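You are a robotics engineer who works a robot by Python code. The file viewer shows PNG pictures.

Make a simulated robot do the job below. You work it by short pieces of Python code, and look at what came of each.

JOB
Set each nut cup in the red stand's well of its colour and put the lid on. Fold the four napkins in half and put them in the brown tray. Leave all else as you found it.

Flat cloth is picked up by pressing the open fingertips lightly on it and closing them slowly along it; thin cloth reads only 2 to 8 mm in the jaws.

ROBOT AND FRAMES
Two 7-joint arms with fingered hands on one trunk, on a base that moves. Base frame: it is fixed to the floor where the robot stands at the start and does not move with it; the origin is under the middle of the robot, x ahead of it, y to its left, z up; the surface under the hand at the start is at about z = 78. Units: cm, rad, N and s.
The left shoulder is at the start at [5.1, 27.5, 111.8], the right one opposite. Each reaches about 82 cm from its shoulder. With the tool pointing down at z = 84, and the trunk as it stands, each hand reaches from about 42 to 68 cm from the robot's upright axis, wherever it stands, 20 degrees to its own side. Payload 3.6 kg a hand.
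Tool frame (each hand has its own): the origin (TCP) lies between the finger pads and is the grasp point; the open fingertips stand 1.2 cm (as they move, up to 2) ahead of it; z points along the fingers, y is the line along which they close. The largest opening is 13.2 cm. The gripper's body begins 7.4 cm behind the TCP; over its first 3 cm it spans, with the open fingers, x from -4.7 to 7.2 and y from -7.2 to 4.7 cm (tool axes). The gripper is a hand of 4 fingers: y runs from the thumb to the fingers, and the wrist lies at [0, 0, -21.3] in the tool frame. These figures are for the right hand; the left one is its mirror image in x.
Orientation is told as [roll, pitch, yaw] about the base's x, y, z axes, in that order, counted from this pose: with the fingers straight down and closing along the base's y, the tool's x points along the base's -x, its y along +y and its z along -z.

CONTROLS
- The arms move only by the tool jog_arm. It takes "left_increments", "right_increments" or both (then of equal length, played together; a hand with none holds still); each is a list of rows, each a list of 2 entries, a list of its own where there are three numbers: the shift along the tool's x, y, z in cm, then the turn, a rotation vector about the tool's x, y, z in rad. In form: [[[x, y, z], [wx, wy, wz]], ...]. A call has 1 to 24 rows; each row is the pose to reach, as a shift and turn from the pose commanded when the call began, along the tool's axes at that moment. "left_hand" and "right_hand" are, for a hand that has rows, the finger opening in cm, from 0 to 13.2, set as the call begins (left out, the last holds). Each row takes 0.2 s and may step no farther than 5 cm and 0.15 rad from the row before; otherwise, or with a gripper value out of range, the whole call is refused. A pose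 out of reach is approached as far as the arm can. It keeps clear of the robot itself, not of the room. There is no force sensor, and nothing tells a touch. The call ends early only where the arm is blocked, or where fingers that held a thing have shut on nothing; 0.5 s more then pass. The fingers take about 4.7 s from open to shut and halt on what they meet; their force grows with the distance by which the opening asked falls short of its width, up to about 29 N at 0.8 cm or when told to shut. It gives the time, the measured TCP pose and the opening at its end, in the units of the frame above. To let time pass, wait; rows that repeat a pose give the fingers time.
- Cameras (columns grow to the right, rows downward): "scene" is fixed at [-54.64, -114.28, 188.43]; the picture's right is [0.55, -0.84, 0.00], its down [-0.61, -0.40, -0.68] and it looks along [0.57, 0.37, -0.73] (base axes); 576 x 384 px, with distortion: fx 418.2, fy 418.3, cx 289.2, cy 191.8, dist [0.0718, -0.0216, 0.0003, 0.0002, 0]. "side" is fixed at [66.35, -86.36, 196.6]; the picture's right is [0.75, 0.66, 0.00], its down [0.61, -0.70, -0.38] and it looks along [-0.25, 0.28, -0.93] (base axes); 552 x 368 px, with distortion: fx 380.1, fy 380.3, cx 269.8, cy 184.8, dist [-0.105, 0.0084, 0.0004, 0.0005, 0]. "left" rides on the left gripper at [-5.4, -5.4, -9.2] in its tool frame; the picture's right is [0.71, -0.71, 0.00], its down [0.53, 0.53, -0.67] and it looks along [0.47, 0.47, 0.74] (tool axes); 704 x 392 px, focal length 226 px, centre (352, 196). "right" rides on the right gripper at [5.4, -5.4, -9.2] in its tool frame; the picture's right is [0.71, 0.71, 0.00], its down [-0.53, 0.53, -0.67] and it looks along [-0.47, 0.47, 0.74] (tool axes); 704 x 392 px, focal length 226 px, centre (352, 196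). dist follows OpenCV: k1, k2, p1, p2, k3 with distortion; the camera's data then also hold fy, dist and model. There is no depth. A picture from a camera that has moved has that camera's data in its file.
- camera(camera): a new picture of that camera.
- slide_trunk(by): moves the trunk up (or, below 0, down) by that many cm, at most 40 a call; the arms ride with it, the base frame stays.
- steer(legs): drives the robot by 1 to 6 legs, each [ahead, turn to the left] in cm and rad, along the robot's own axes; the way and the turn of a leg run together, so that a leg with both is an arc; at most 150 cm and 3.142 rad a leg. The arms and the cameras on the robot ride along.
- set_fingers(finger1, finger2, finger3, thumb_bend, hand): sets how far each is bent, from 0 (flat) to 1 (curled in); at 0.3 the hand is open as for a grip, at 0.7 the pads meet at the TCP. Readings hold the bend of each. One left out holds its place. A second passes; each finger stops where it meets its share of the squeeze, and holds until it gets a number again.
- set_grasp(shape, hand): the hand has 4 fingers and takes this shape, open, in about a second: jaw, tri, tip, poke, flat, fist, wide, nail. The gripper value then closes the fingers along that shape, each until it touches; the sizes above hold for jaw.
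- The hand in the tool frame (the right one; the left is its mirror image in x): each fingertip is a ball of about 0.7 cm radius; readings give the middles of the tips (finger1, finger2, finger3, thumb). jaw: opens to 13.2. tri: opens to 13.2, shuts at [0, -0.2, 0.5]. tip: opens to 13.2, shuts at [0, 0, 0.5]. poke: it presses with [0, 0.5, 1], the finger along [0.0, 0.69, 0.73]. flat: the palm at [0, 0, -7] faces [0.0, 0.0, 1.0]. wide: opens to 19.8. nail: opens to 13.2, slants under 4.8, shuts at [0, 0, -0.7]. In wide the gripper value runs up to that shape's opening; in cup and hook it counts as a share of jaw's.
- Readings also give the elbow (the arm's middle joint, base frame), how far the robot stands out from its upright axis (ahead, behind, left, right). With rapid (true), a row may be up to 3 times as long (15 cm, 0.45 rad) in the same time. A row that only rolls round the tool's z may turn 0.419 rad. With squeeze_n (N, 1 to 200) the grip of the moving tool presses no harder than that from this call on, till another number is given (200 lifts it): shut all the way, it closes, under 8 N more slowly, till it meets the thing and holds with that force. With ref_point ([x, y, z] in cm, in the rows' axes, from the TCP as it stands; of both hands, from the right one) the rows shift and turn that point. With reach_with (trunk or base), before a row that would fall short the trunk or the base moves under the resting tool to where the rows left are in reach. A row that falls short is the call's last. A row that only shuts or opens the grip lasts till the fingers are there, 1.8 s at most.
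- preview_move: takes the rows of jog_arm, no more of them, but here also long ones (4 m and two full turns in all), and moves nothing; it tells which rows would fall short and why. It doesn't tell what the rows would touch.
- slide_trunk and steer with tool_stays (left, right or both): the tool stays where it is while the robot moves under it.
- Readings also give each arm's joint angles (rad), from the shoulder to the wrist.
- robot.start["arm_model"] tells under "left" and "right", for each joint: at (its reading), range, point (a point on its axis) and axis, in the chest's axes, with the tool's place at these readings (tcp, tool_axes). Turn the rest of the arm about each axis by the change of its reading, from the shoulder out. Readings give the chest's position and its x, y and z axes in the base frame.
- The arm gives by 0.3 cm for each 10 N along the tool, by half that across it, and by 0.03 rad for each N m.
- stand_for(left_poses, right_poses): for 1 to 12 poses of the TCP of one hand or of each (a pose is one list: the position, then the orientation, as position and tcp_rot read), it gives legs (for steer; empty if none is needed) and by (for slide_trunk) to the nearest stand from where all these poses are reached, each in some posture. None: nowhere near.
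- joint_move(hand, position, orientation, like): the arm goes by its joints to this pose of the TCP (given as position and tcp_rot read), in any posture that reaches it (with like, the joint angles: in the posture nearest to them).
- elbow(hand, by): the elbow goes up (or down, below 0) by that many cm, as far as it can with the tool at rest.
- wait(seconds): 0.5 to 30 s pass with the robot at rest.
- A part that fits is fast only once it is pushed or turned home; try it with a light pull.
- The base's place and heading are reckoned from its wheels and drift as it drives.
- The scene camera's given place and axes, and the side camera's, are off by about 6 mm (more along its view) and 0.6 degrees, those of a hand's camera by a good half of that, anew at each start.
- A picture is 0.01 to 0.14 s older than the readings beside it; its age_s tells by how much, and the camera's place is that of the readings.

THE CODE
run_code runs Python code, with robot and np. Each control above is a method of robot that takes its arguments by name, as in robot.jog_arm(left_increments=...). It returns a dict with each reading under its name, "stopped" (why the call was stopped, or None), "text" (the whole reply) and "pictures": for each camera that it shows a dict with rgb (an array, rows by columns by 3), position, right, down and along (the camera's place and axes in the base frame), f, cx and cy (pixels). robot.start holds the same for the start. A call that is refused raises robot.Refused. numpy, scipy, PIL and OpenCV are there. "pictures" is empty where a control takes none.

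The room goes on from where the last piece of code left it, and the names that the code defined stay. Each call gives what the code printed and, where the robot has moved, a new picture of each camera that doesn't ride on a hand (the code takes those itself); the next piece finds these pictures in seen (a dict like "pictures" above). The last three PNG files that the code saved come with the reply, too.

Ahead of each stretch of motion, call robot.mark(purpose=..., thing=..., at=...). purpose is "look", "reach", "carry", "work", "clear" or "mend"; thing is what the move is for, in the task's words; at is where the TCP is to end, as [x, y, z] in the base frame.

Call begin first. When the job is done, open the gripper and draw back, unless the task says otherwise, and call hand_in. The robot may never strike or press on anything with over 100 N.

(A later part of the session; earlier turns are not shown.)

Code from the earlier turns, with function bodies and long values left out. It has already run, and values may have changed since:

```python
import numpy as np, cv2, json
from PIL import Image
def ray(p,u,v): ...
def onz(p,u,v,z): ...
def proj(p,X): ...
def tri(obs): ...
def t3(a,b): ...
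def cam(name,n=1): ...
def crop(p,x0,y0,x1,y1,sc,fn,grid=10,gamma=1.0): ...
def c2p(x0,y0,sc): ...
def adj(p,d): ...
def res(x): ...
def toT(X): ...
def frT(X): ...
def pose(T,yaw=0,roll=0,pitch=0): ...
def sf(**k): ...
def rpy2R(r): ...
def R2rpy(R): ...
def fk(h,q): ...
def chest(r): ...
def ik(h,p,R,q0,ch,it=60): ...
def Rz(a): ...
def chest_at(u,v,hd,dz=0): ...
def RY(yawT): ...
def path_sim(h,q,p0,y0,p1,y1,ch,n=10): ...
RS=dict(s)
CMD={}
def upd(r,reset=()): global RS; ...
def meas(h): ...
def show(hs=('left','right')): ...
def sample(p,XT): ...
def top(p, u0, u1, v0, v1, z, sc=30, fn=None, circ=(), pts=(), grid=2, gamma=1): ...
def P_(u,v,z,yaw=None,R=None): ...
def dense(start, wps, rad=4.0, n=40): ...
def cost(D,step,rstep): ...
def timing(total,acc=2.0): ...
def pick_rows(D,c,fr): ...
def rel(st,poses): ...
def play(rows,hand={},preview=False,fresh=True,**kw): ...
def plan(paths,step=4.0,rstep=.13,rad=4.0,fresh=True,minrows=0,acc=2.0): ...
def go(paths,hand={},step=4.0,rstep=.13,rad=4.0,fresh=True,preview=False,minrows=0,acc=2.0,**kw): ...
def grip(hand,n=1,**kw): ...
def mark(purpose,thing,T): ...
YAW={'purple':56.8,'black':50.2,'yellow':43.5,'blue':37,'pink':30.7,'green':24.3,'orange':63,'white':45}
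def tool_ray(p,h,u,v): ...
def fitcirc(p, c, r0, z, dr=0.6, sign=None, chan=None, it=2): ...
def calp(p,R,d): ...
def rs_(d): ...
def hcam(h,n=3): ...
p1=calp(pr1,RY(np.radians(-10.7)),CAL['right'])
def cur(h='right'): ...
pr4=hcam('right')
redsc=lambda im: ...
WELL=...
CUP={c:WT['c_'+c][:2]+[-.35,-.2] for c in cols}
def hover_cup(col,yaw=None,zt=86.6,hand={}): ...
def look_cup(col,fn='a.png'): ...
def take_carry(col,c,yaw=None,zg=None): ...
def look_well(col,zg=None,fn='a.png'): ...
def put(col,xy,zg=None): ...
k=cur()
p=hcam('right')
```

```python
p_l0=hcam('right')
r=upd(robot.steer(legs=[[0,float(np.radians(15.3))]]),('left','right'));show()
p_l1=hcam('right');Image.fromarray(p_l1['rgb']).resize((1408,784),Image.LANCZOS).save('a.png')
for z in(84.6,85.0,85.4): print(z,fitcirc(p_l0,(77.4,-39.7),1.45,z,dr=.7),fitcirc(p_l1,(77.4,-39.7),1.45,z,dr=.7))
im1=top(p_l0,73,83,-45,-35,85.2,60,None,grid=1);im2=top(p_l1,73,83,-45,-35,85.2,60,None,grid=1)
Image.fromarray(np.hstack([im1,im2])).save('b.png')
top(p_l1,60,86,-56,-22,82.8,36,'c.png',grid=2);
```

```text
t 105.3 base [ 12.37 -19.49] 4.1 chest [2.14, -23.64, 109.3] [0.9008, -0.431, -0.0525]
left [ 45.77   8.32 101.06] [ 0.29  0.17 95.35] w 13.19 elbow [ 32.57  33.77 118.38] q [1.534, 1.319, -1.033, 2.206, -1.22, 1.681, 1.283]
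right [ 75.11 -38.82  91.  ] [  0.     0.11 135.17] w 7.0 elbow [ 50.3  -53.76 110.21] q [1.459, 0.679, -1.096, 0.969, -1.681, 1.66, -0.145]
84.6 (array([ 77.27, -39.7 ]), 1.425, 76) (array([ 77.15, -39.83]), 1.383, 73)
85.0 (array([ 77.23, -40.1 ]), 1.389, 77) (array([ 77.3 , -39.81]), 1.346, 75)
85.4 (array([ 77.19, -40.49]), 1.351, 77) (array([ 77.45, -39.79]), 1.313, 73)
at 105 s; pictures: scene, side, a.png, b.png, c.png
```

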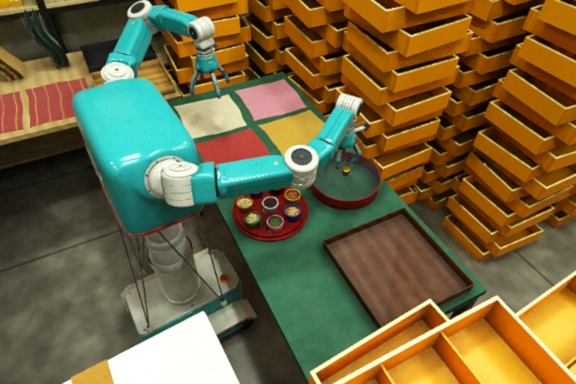

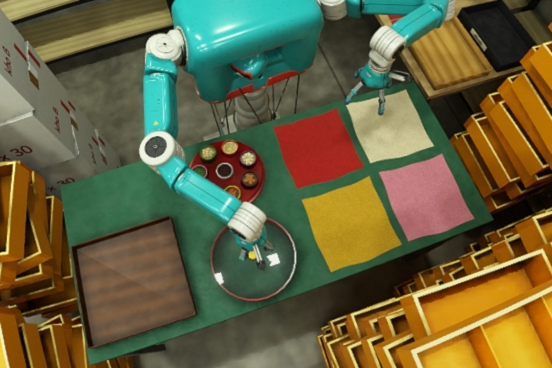

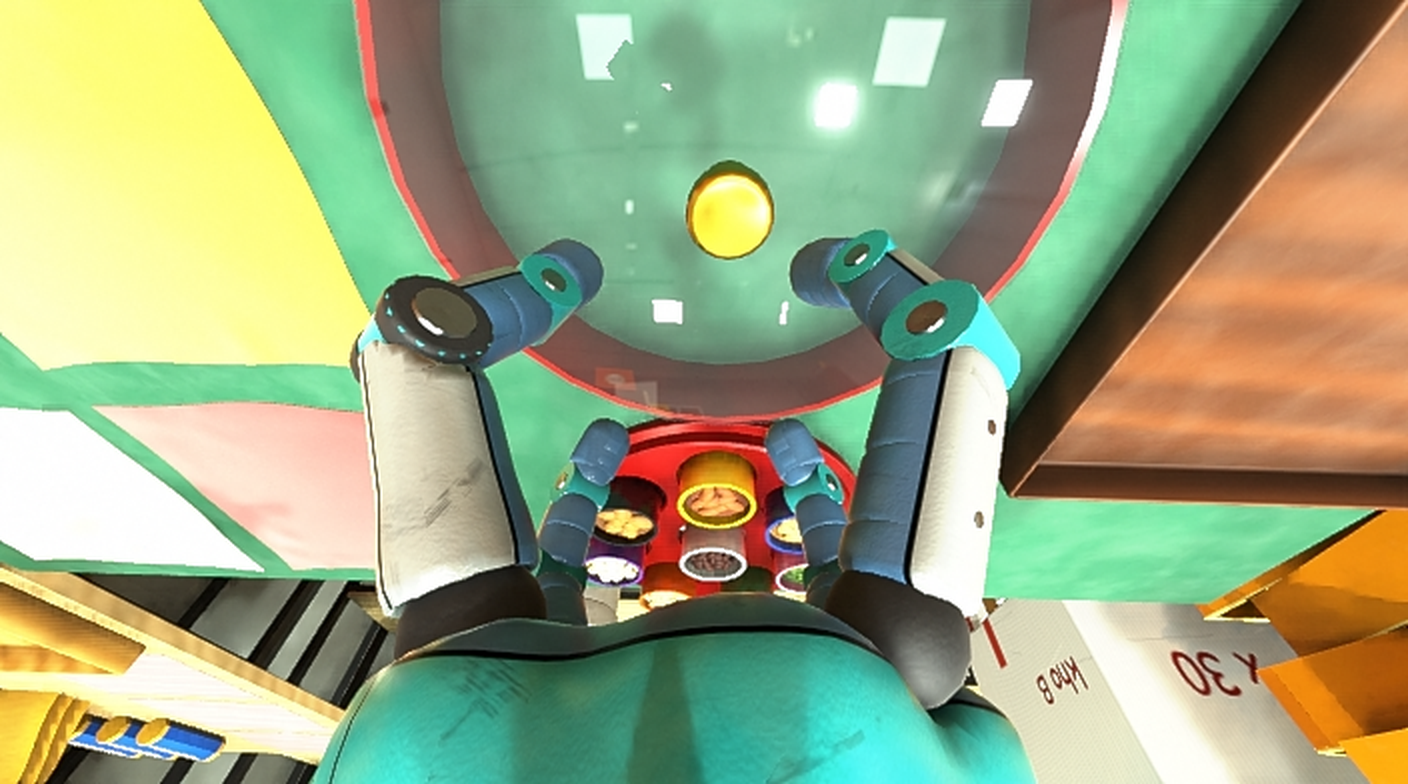

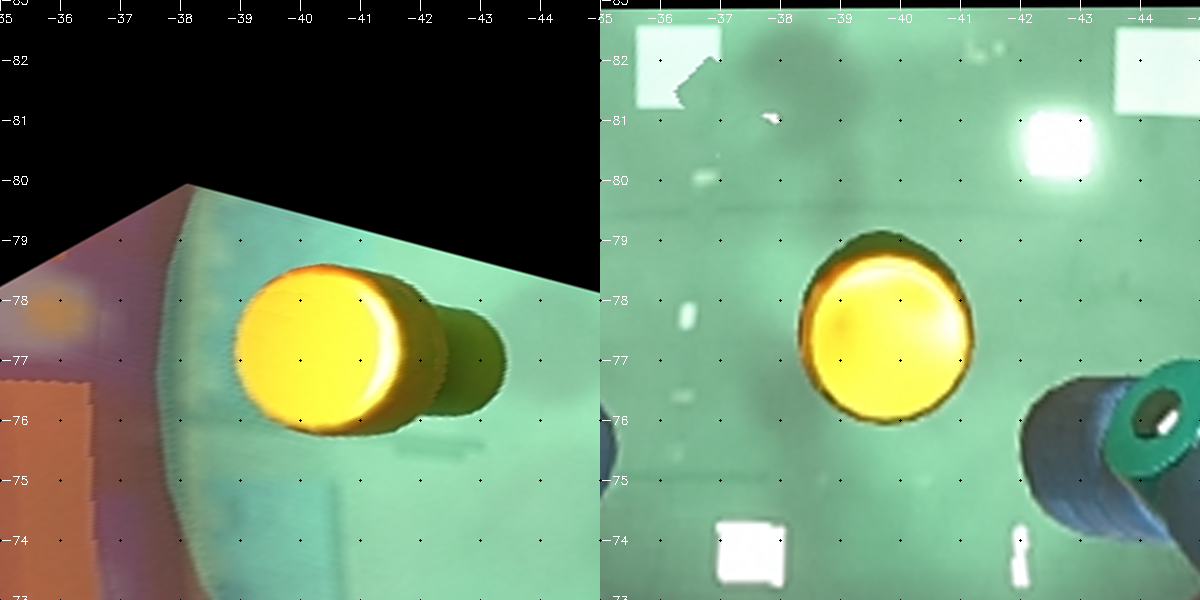

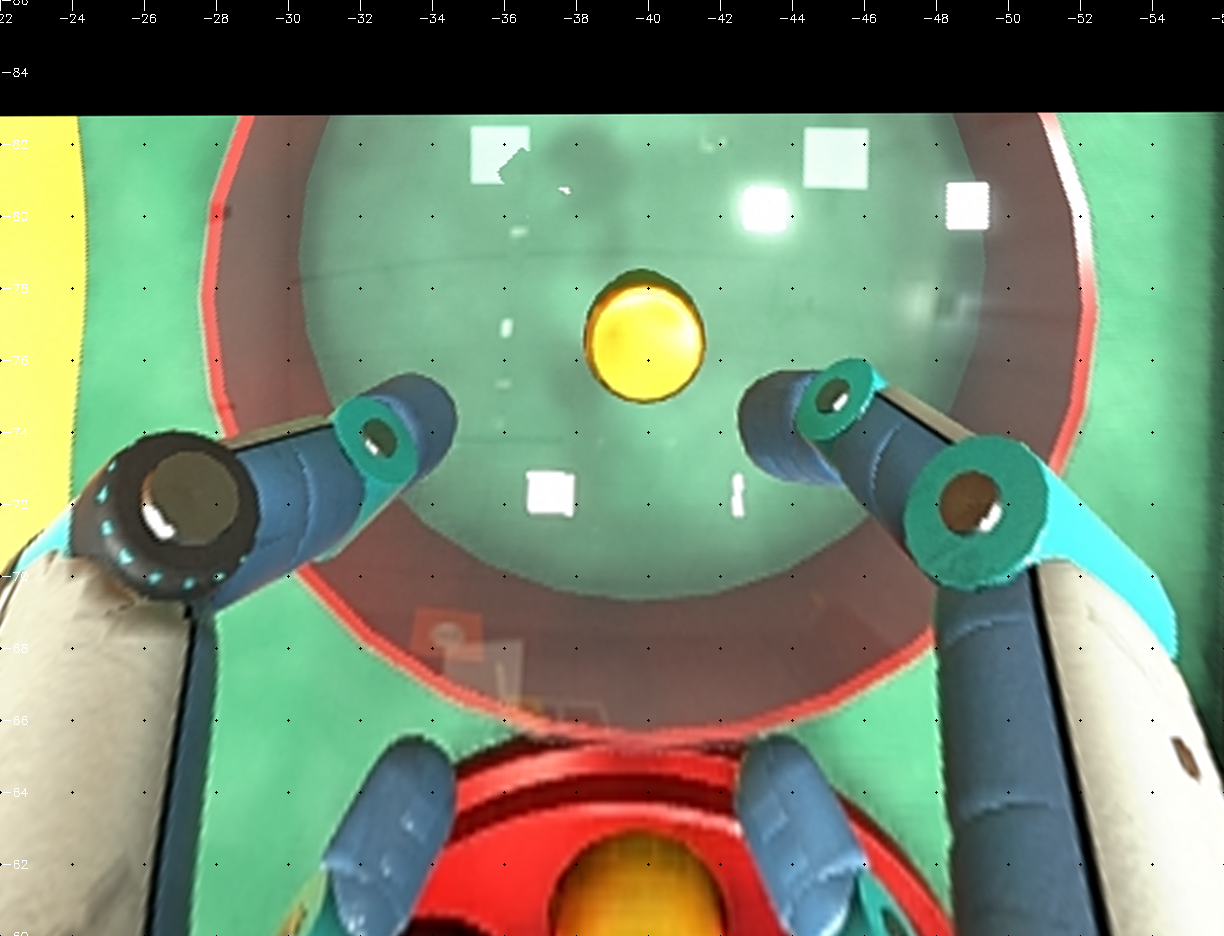

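```python
go({'right':[P_(77.22,-39.8,87,135),P_(77.22,-39.8,83.55,135)]},hand={'right':4.2},step=2,rad=2);show(['right'])
pk=hcam('right');print(fitcirc(pk,(77.22,-39.8),1.4,84.75,dr=.4),RS['right_fingertips'])
crop(pk,230,90,470,290,4,'b.png')
grip({'right':0},squeeze_n=20);show(['right']);print(RS['right_fingertips'])
p=hcam('right');Image.fromarray(p['rgb']).resize((1408,784),Image.LANCZOS).save('a.png')
```

```text
t 106.9 base [ 12.37 -19.49] 4.1 chest [2.08, -23.6, 109.32] [0.901, -0.4307, -0.0516]
right [ 77.27 -39.82  84.  ] [ -0.     0.29 134.88] w 4.11 elbow [ 50.57 -51.06 107.09] q [1.4, 0.567, -1.14, 0.733, -1.721, 1.527, -0.283]
(array([ 76.77, -39.65]), 1.381, 63) [[2.52, 0.04, 0.41], [0.03, 2.48, 0.36], [-2.57, -0.01, 0.51], [-0.01, -2.72, 0.48]]
t 108.7 base [ 12.37 -19.5 ] 4.1 chest [2.1, -23.61, 109.3] [0.901, -0.4307, -0.052]
right [ 77.32 -39.81  83.95] [ -0.17   0.29 134.88] w 2.07 elbow [ 50.55 -51.05 107.02] q [1.398, 0.567, -1.138, 0.735, -1.721, 1.524, -0.283]
[[1.58, -0.02, 0.38], [-0.02, 1.41, 0.43], [-1.26, -0.04, 0.42], [0.05, -1.52, 0.45]]
at 109 s; pictures: scene, side, b.png, a.png
```

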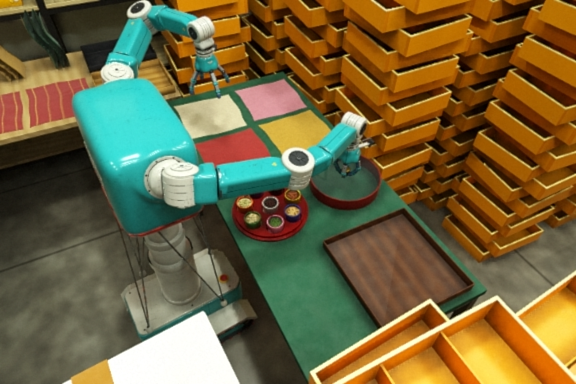

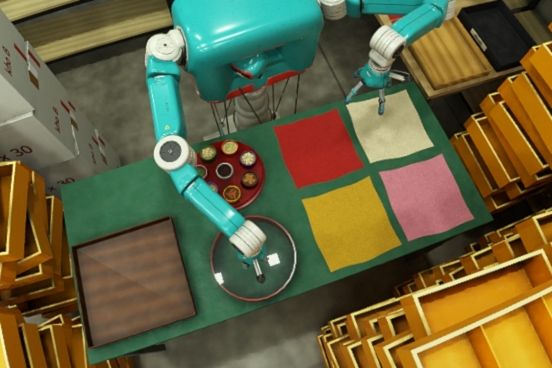

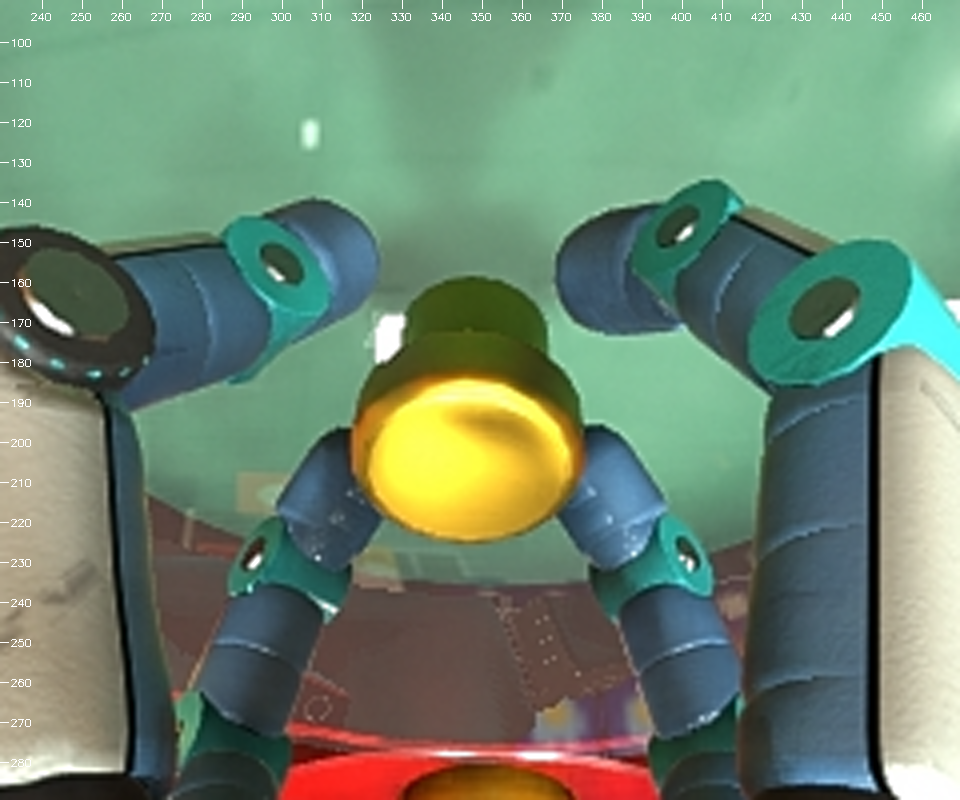

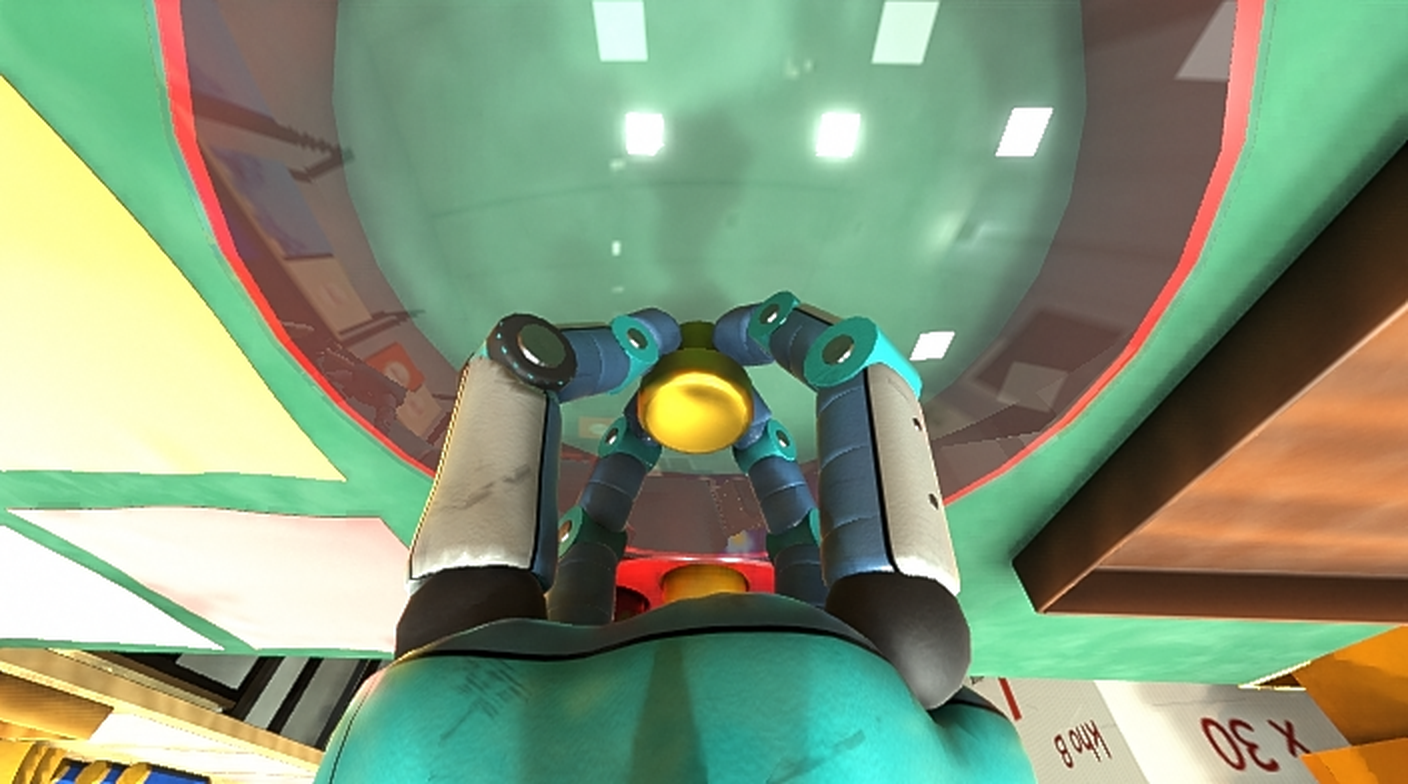

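```python
p_l2=hcam('right')
def fitbig(p,c,r0,z,dr,chan,sign,tol=.08,rtol=1.0,n=180,show=False):
    c=np.array(c[:2],float);an=np.linspace(0,2*np.pi,n,endpoint=False);E=np.stack([np.cos(an),np.sin(an)],1)
    rs=np.arange(r0-dr,r0+dr,.02);XY=c+rs[None,:,None]*E[:,None,:]
    im=sample(p,np.dstack([XY,np.full(XY.shape[:2],z)])).astype(np.float32)
    g=sign*np.gradient(cv2.GaussianBlur(chan(im),(11,1),3),axis=1)
    j=g.argmax(1);w=g.max(1);ok=(j>2)&(j<len(rs)-3)&(w>.8)&(im.max(2).min(1)>0)
    Q=(c+rs[j][:,None]*E)[ok];best=None;rng=np.random.default_rng(0)
    if len(Q)<6: return None
    for _ in range(1500):
        a=Q[rng.choice(len(Q),3,replace=False)]
        try: sol=np.linalg.solve(np.c_[2*a,np.ones(3)],(a**2).sum(1))
        except: continue
        rr=np.sqrt(max(sol[2]+sol[0]**2+sol[1]**2,0))
        if abs(rr-r0)>rtol: continue
        inl=np.abs(np.linalg.norm(Q-sol[:2],axis=1)-rr)<tol
        if best is None or inl.sum()>best.sum(): best=inl
    if best is None: return None
    a=Q[best];sol=np.linalg.lstsq(np.c_[2*a,np.ones(len(a))],(a**2).sum(1),rcond=None)[0]
    return sol[:2],round(float(np.sqrt(sol[2]+sol[:2]@sol[:2])),3),int(best.sum())
rg=lambda im: im[...,0]-im[...,1]
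for z in(82,82.4,82.8): print('top',z,fitbig(p_l1,(77.4,-39.9),12.6,z,.9,rg,-1),fitbig(p_l2,(77.4,-39.9),12.6,z,.9,rg,-1))
for z in(77,77.4,77.8): print('bot',z,fitbig(p_l1,(77.4,-39.9),12.4,z,.9,rg,1),fitbig(p_l2,(77.4,-39.9),12.4,z,.9,rg,1))
for z in(79.55,):print('disc',fitbig(p1,(47.2,-39.3),12,z,.5,lambda im:im[...,0],-1),fitbig(pr4,(47.2,-39.3),12,z,.5,lambda im:im[...,0],-1))
for z in(77.6,78,78.4):print('flange',z,fitbig(p1,(47.2,-39.3),13.3,z,.7,rg,-1),fitbig(pr4,(47.2,-39.3),13.3,z,.7,rg,-1))
k=cur()
mark('carry','lid',[47.2,-39.4,85])
go({'right':[P_(k[0],k[1],91.3,135),P_(47.3,-39.4,91,135)]},step=3,rad=4);show(['right']);print(RS['right_fingertips'])
p_l3=hcam('right');Image.fromarray(p_l3['rgb']).resize((1408,784),Image.LANCZOS).save('a.png')
top(p_l3,32,60,-55,-24,82.35,36,'b.png',grid=2);
```

```text
top 82 (array([ 77.46, -40.09]), 12.985, 83) (array([ 77.47, -40.16]), 13.147, 63)
top 82.4 (array([ 77.59, -40.07]), 12.705, 86) (array([ 77.75, -40.15]), 12.683, 60)
top 82.8 (array([ 77.71, -40.04]), 12.422, 83) (array([ 77.83, -40.09]), 12.18, 62)
bot 77 (array([ 77.43, -40.15]), 12.65, 90) (array([ 77.3 , -40.07]), 12.752, 66)
bot 77.4 (array([ 77.53, -40.13]), 12.439, 91) (array([ 77.52, -40.07]), 12.445, 68)
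bot 77.8 (array([ 77.63, -40.11]), 12.22, 89) (array([ 77.74, -40.09]), 12.147, 66)
disc (array([ 47.35, -39.26]), 12.243, 85) (array([ 47.09, -39.2 ]), 12.172, 69)
flange 77.6 (array([ 47.76, -39.  ]), 13.365, 92) (array([ 47.37, -38.69]), 13.532, 75)
flange 78 (array([ 47.48, -38.95]), 13.463, 95) (array([ 47.31, -38.97]), 13.304, 73)
flange 78.4 (array([ 47.24, -39.55]), 12.97, 82) (array([ 47.31, -38.88]), 13.423, 72)
t 112.0 base [ 12.37 -19.5 ] 4.1 chest [2.12, -23.65, 109.3] [0.9009, -0.4308, -0.0526]
right [ 47.21 -39.54  90.78] [  0.29  -0.11 135.  ] w 2.07 elbow [ 42.8  -68.01 109.8 ] q [1.213, 1.154, -0.983, 2.351, -1.529, 1.653, 0.733]
[[1.58, -0.02, 0.38], [-0.02, 1.41, 0.43], [-1.26, -0.04, 0.42], [0.05, -1.52, 0.45]]
at 112 s; pictures: scene, side, a.png, b.png
```

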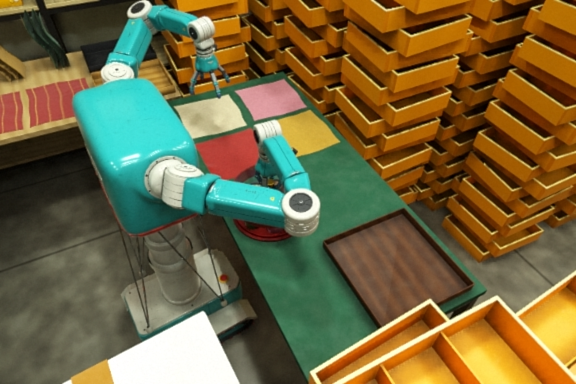

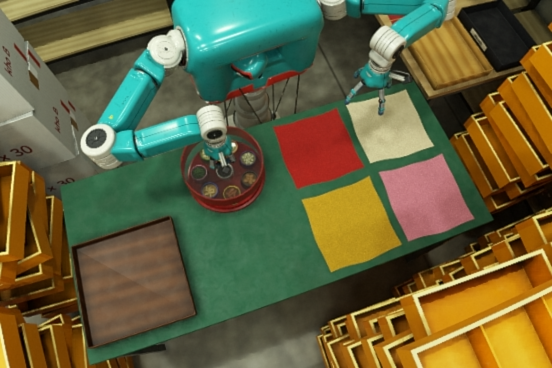

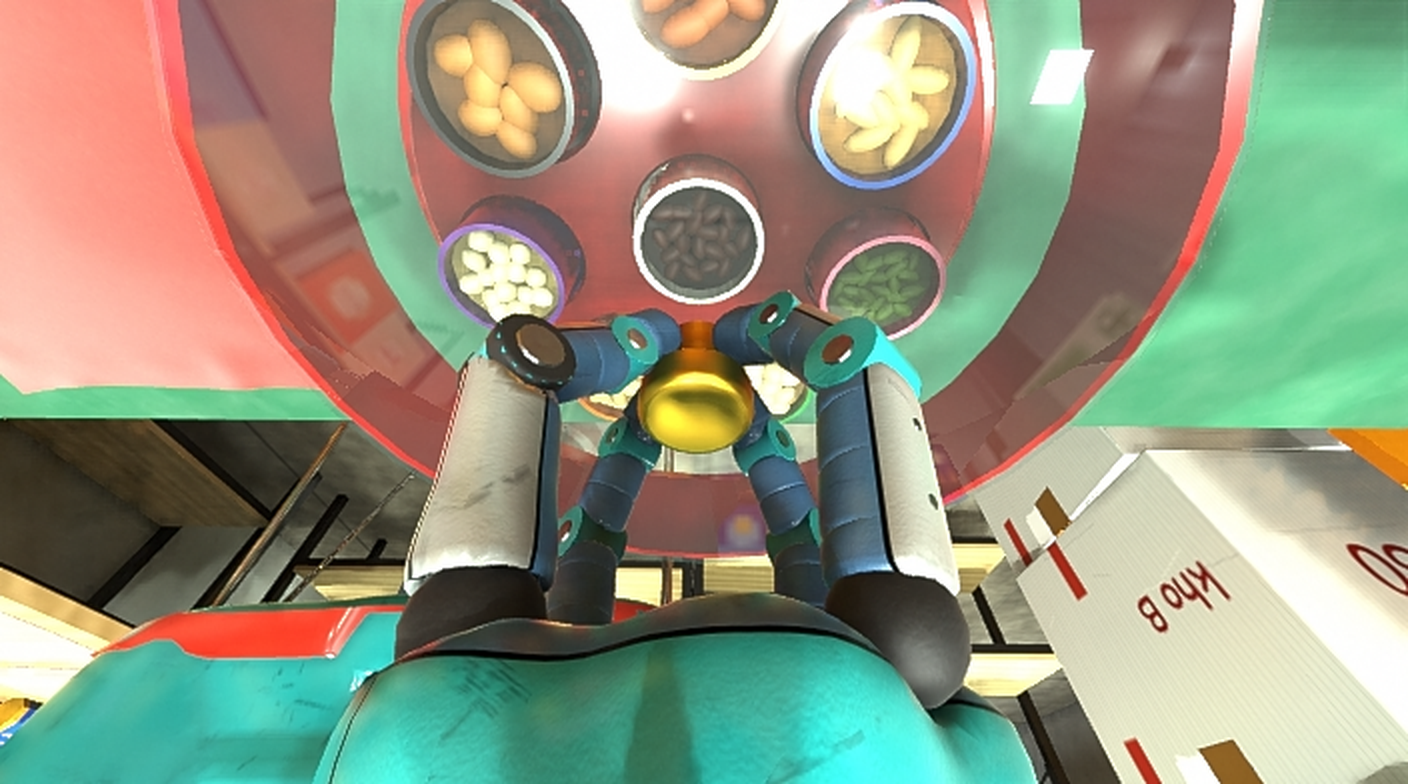

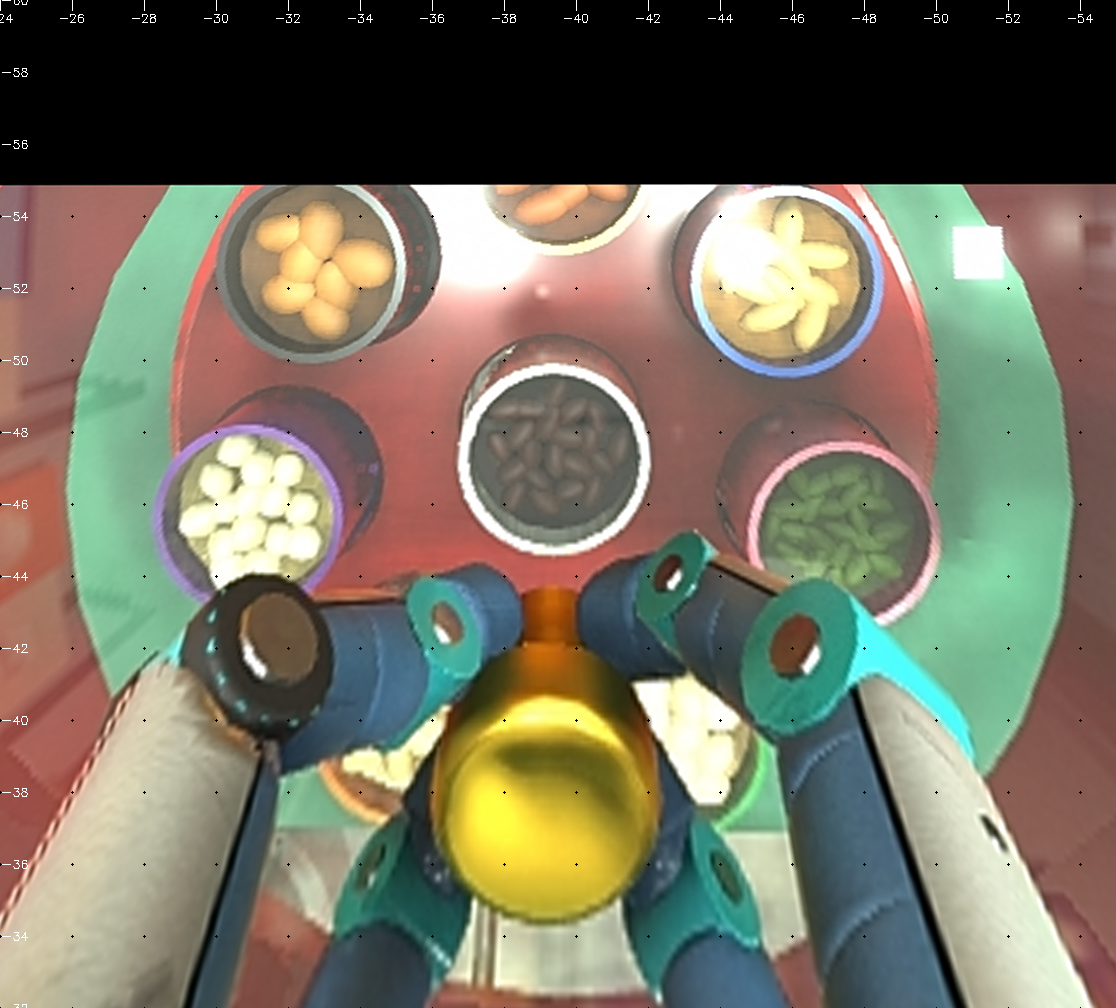

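```python
p_l3=hcam('right',8);k=cur();zb=k[2]-6.55
for dz in(-.2,0,.2): print('lid bottom',dz,fitbig(p_l3,k,12.4,zb+dz,.9,rg,1),'top',fitbig(p_l3,k,12.7,zb+5+dz,.9,rg,-1))
for z in(77.8,78.0,78.2,78.4):print('flange',z,fitbig(p_l3,(47.2,-39.3),13.3,z,.7,rg,-1))
for cn,g in{'white':(47.25,-39.4),'black':(52.6,-32.7),'blue':(52.2,-45.9),'pink':(45.1,-47.45),'purple':(45.55,-30.85)}.items(): print(cn,fitcirc(p_l3,g,2.62,82.35,dr=.3))
top(p_l3,38,56,-55,-24,79.55,45,'a.png',circ=[(47.25,-39.3,12.2)],grid=1,gamma=1.5);
top(p_l3,33,56,-55,-24,zb,45,'b.png',circ=[(k[0],k[1],12.44)],grid=1);
top(pr4,32,62,-54,-36,79.55,45,'c.png',circ=[(47.2,-39.3,12.2)],grid=1,gamma=1.5);print(k)
```

```text
lid bottom -0.2 (array([ 47.11, -39.81]), 12.619, 74) top (array([ 47.19, -39.82]), 12.842, 75)
lid bottom 0 (array([ 47.2, -39.8]), 12.453, 73) top (array([ 47.32, -39.82]), 12.603, 77)
lid bottom 0.2 (array([ 47.32, -39.79]), 12.292, 73) top (array([ 47.5 , -39.83]), 12.392, 74)
flange 77.8 (array([ 46.85, -39.33]), 13.404, 47)
flange 78.0 (array([ 46.91, -39.33]), 13.286, 50)
flange 78.2 (array([ 46.98, -39.33]), 13.171, 53)
flange 78.4 (array([ 47.05, -39.34]), 13.051, 54)
white (array([ 47.23, -39.39]), 2.67, 90)
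black (array([ 52.55, -32.64]), 2.637, 55)
blue (array([ 52.19, -45.86]), 2.67, 63)
pink (array([ 45.18, -47.35]), 2.538, 47)
purple (array([ 45.58, -31.03]), 2.516, 56)
[ 47.21 -39.54  90.78]
at 112 s; pictures: a.png, b.png, c.png
```

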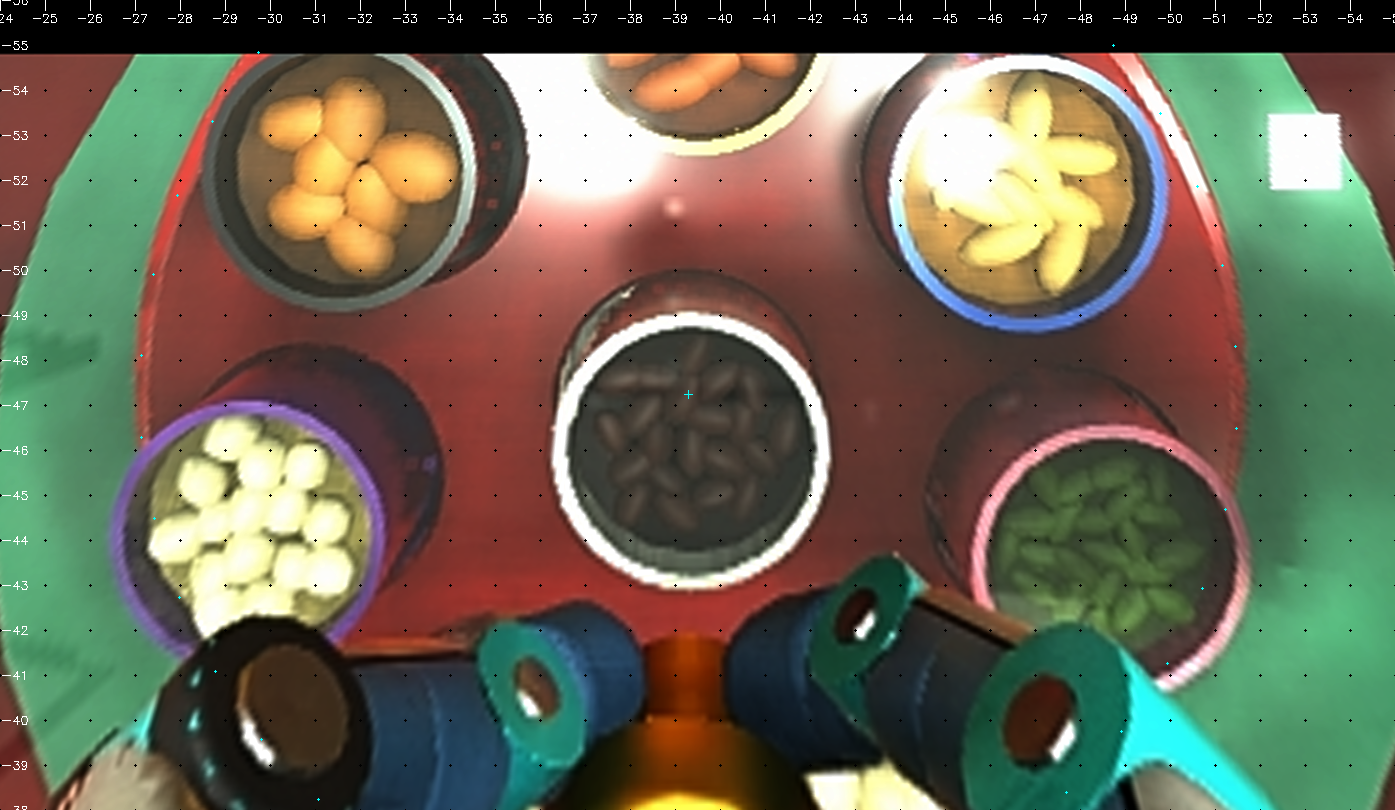

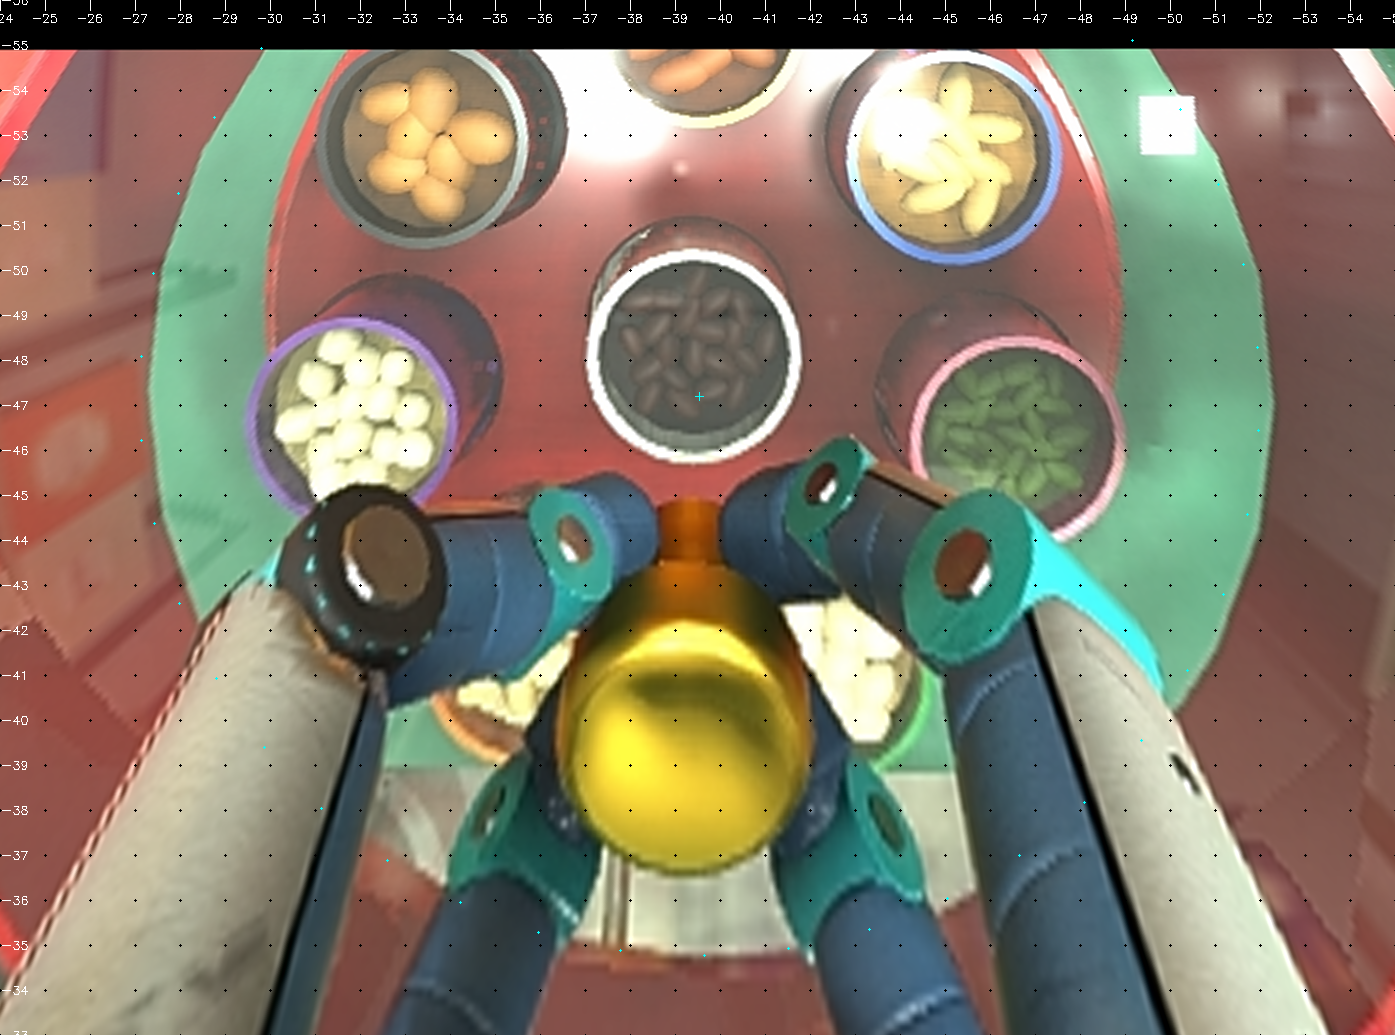

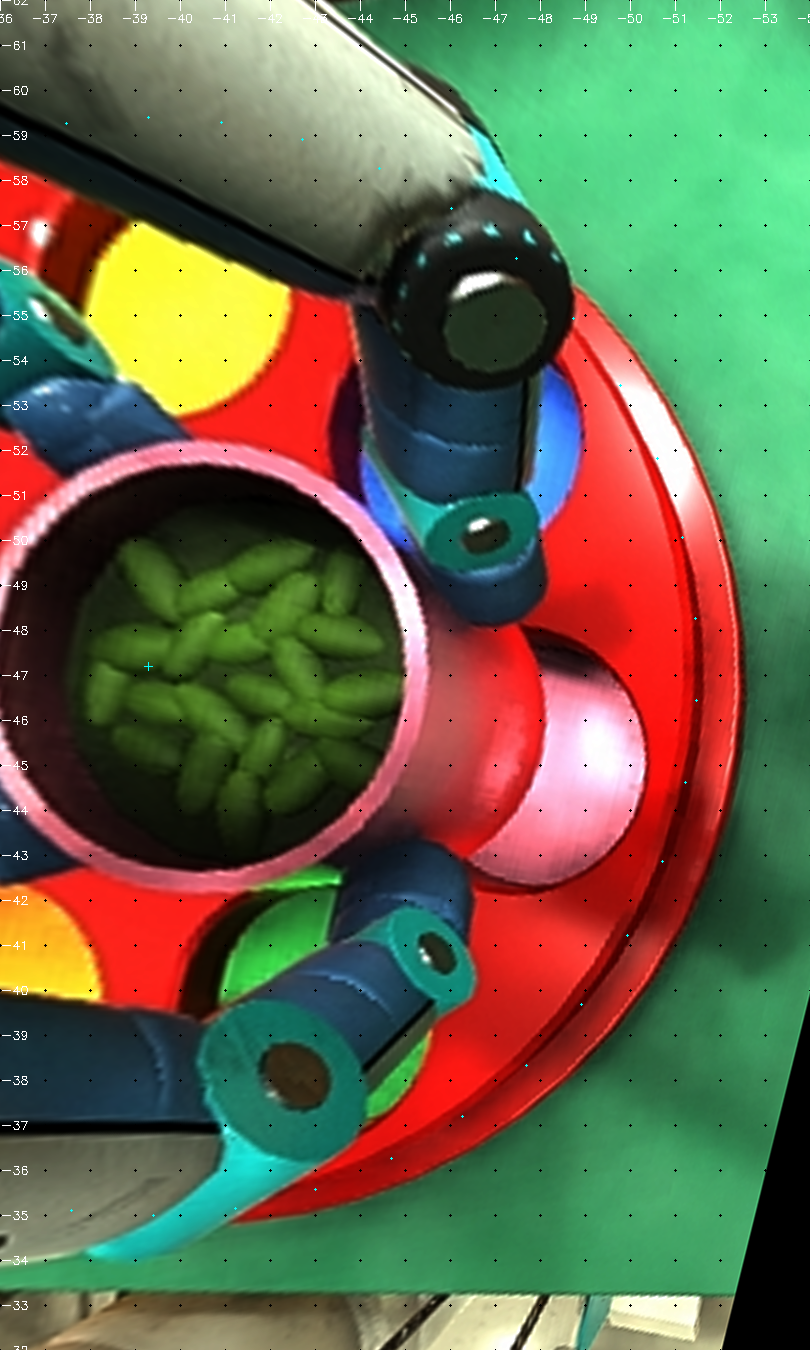

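```python
go({'right':[P_(47.15,-39.15,87.5,135),P_(47.15,-39.15,84.7,135)]},step=1.0,rad=1);show(['right']);print(RS['right_fingertips'],toT(CMD['right'][0]))
p_l4=hcam('right');Image.fromarray(p_l4['rgb']).resize((1408,784),Image.LANCZOS).save('a.png')
k=cur()
print('lid top',fitbig(p_l4,k,12.7,k[2]-1.6,.9,rg,-1))
top(p_l4,33,56,-55,-24,79.55,45,'b.png',circ=[(47.2,-39.33,12.05)],grid=1);
```

```text
t 114.1 base [ 12.37 -19.5 ] 4.1 chest [2.07, -23.65, 109.31] [0.9009, -0.4309, -0.0521]
right [ 47.1  -39.18  84.8 ] [  0.    -0.29 135.17] w 2.11 elbow [ 42.56 -67.81 106.2 ] q [1.096, 1.101, -1.075, 2.335, -1.721, 1.587, 0.724]
[[1.58, -0.02, 0.38], [-0.02, 1.41, 0.43], [-1.26, -0.04, 0.42], [0.05, -1.52, 0.45]] [ 47.15 -39.15  84.7 ]
lid top (array([ 47.13, -39.19]), 12.703, 87)
at 114 s; pictures: scene, side, a.png, b.png
```

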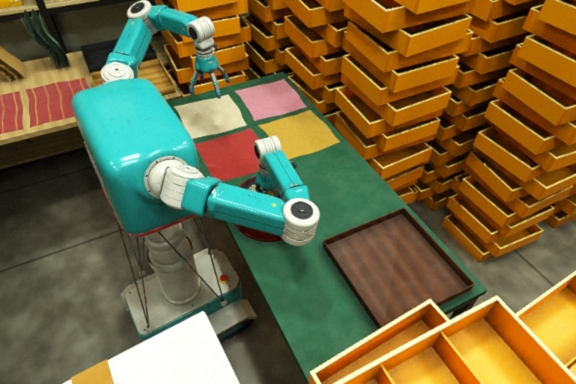

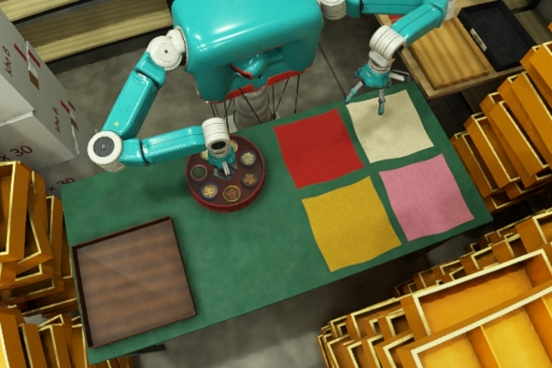

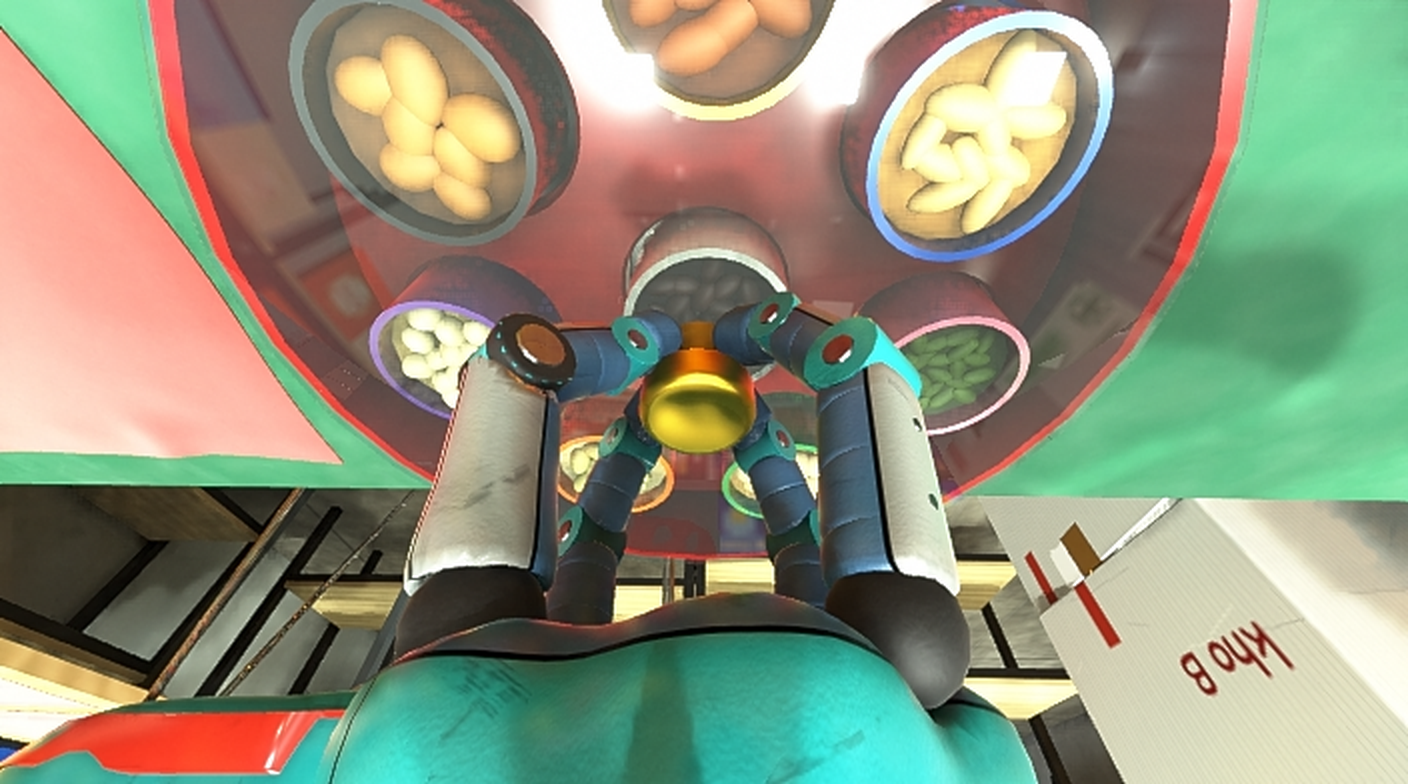

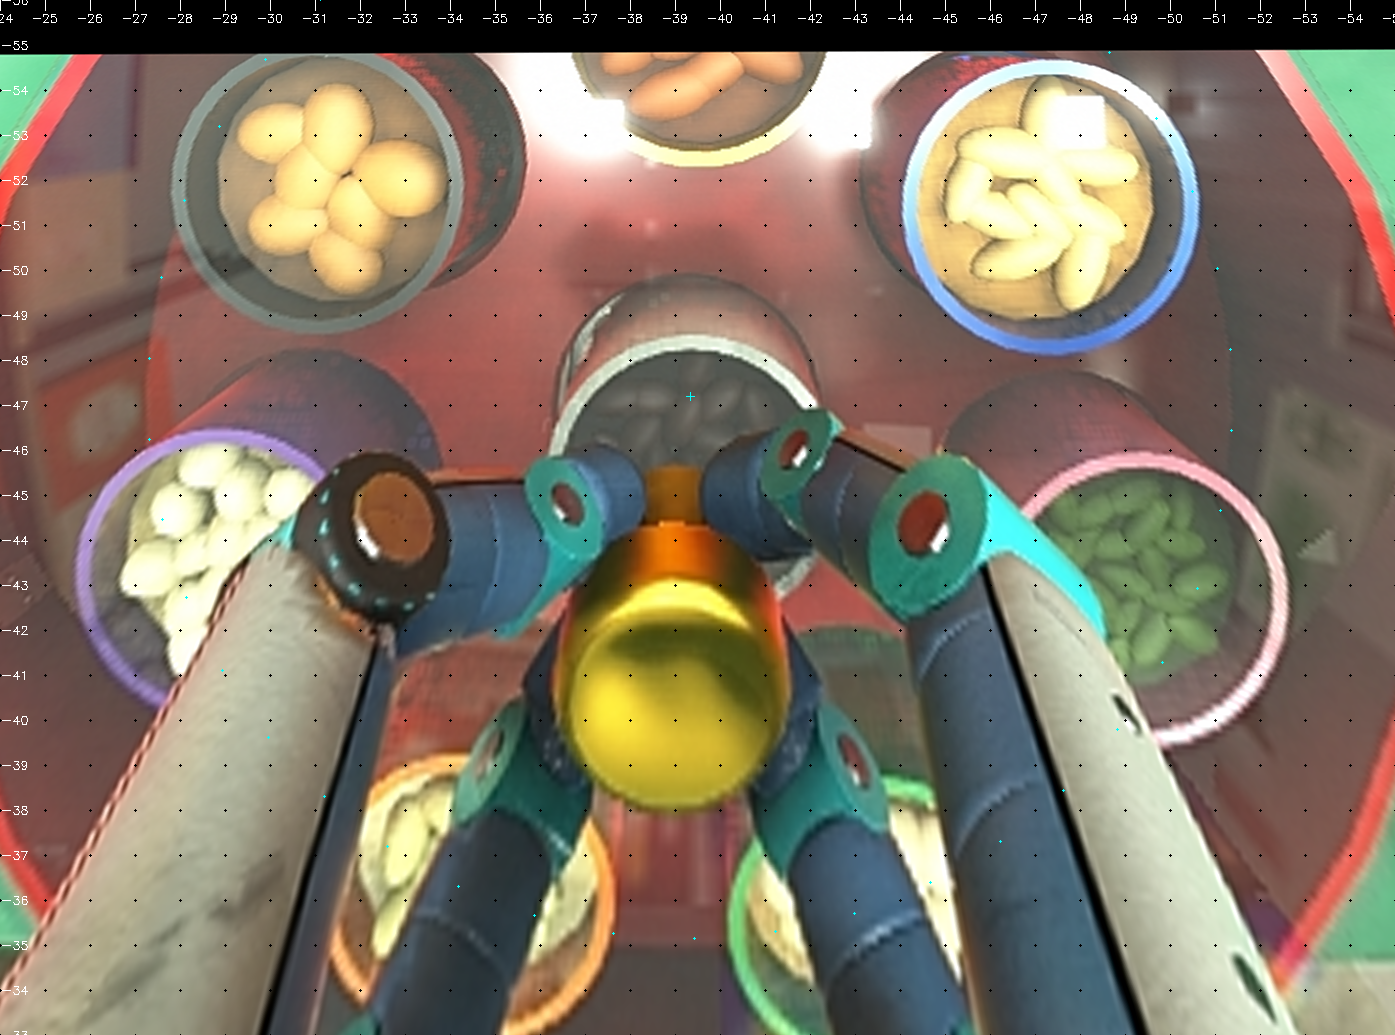

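```python
mark('work','lid',[47.15,-39.2,84.7])
play({'right':[P_(47.15,-39.18,84.45,135),P_(47.15,-39.18,84.25,135)]},fresh=False);show(['right']);print(RS['right_fingertips'],toT(CMD['right'][0]))
p_l5=hcam('right');k=cur()
print('lid top',fitbig(p_l5,k,12.7,83.2,.9,rg,-1))
Image.fromarray(p_l5['rgb']).resize((1408,784),Image.LANCZOS).save('a.png')
crop(cam('scene',4),215,160,335,260,9,'b.png',gamma=.7);
```

```text
t 115.0 base [ 12.37 -19.5 ] 4.1 chest [2.04, -23.57, 109.33] [0.9009, -0.4309, -0.0514]
right [ 47.13 -39.18  84.78] [ -0.11  -0.23 135.17] w 2.14 elbow [ 42.56 -67.81 106.2 ] q [1.094, 1.103, -1.075, 2.335, -1.724, 1.585, 0.721]
[[1.58, -0.02, 0.38], [-0.02, 1.41, 0.43], [-1.26, -0.04, 0.42], [0.05, -1.52, 0.45]] [ 47.15 -39.18  84.25]
lid top (array([ 47.16, -39.17]), 12.695, 87)
at 115 s; pictures: scene, side, a.png, b.png
```

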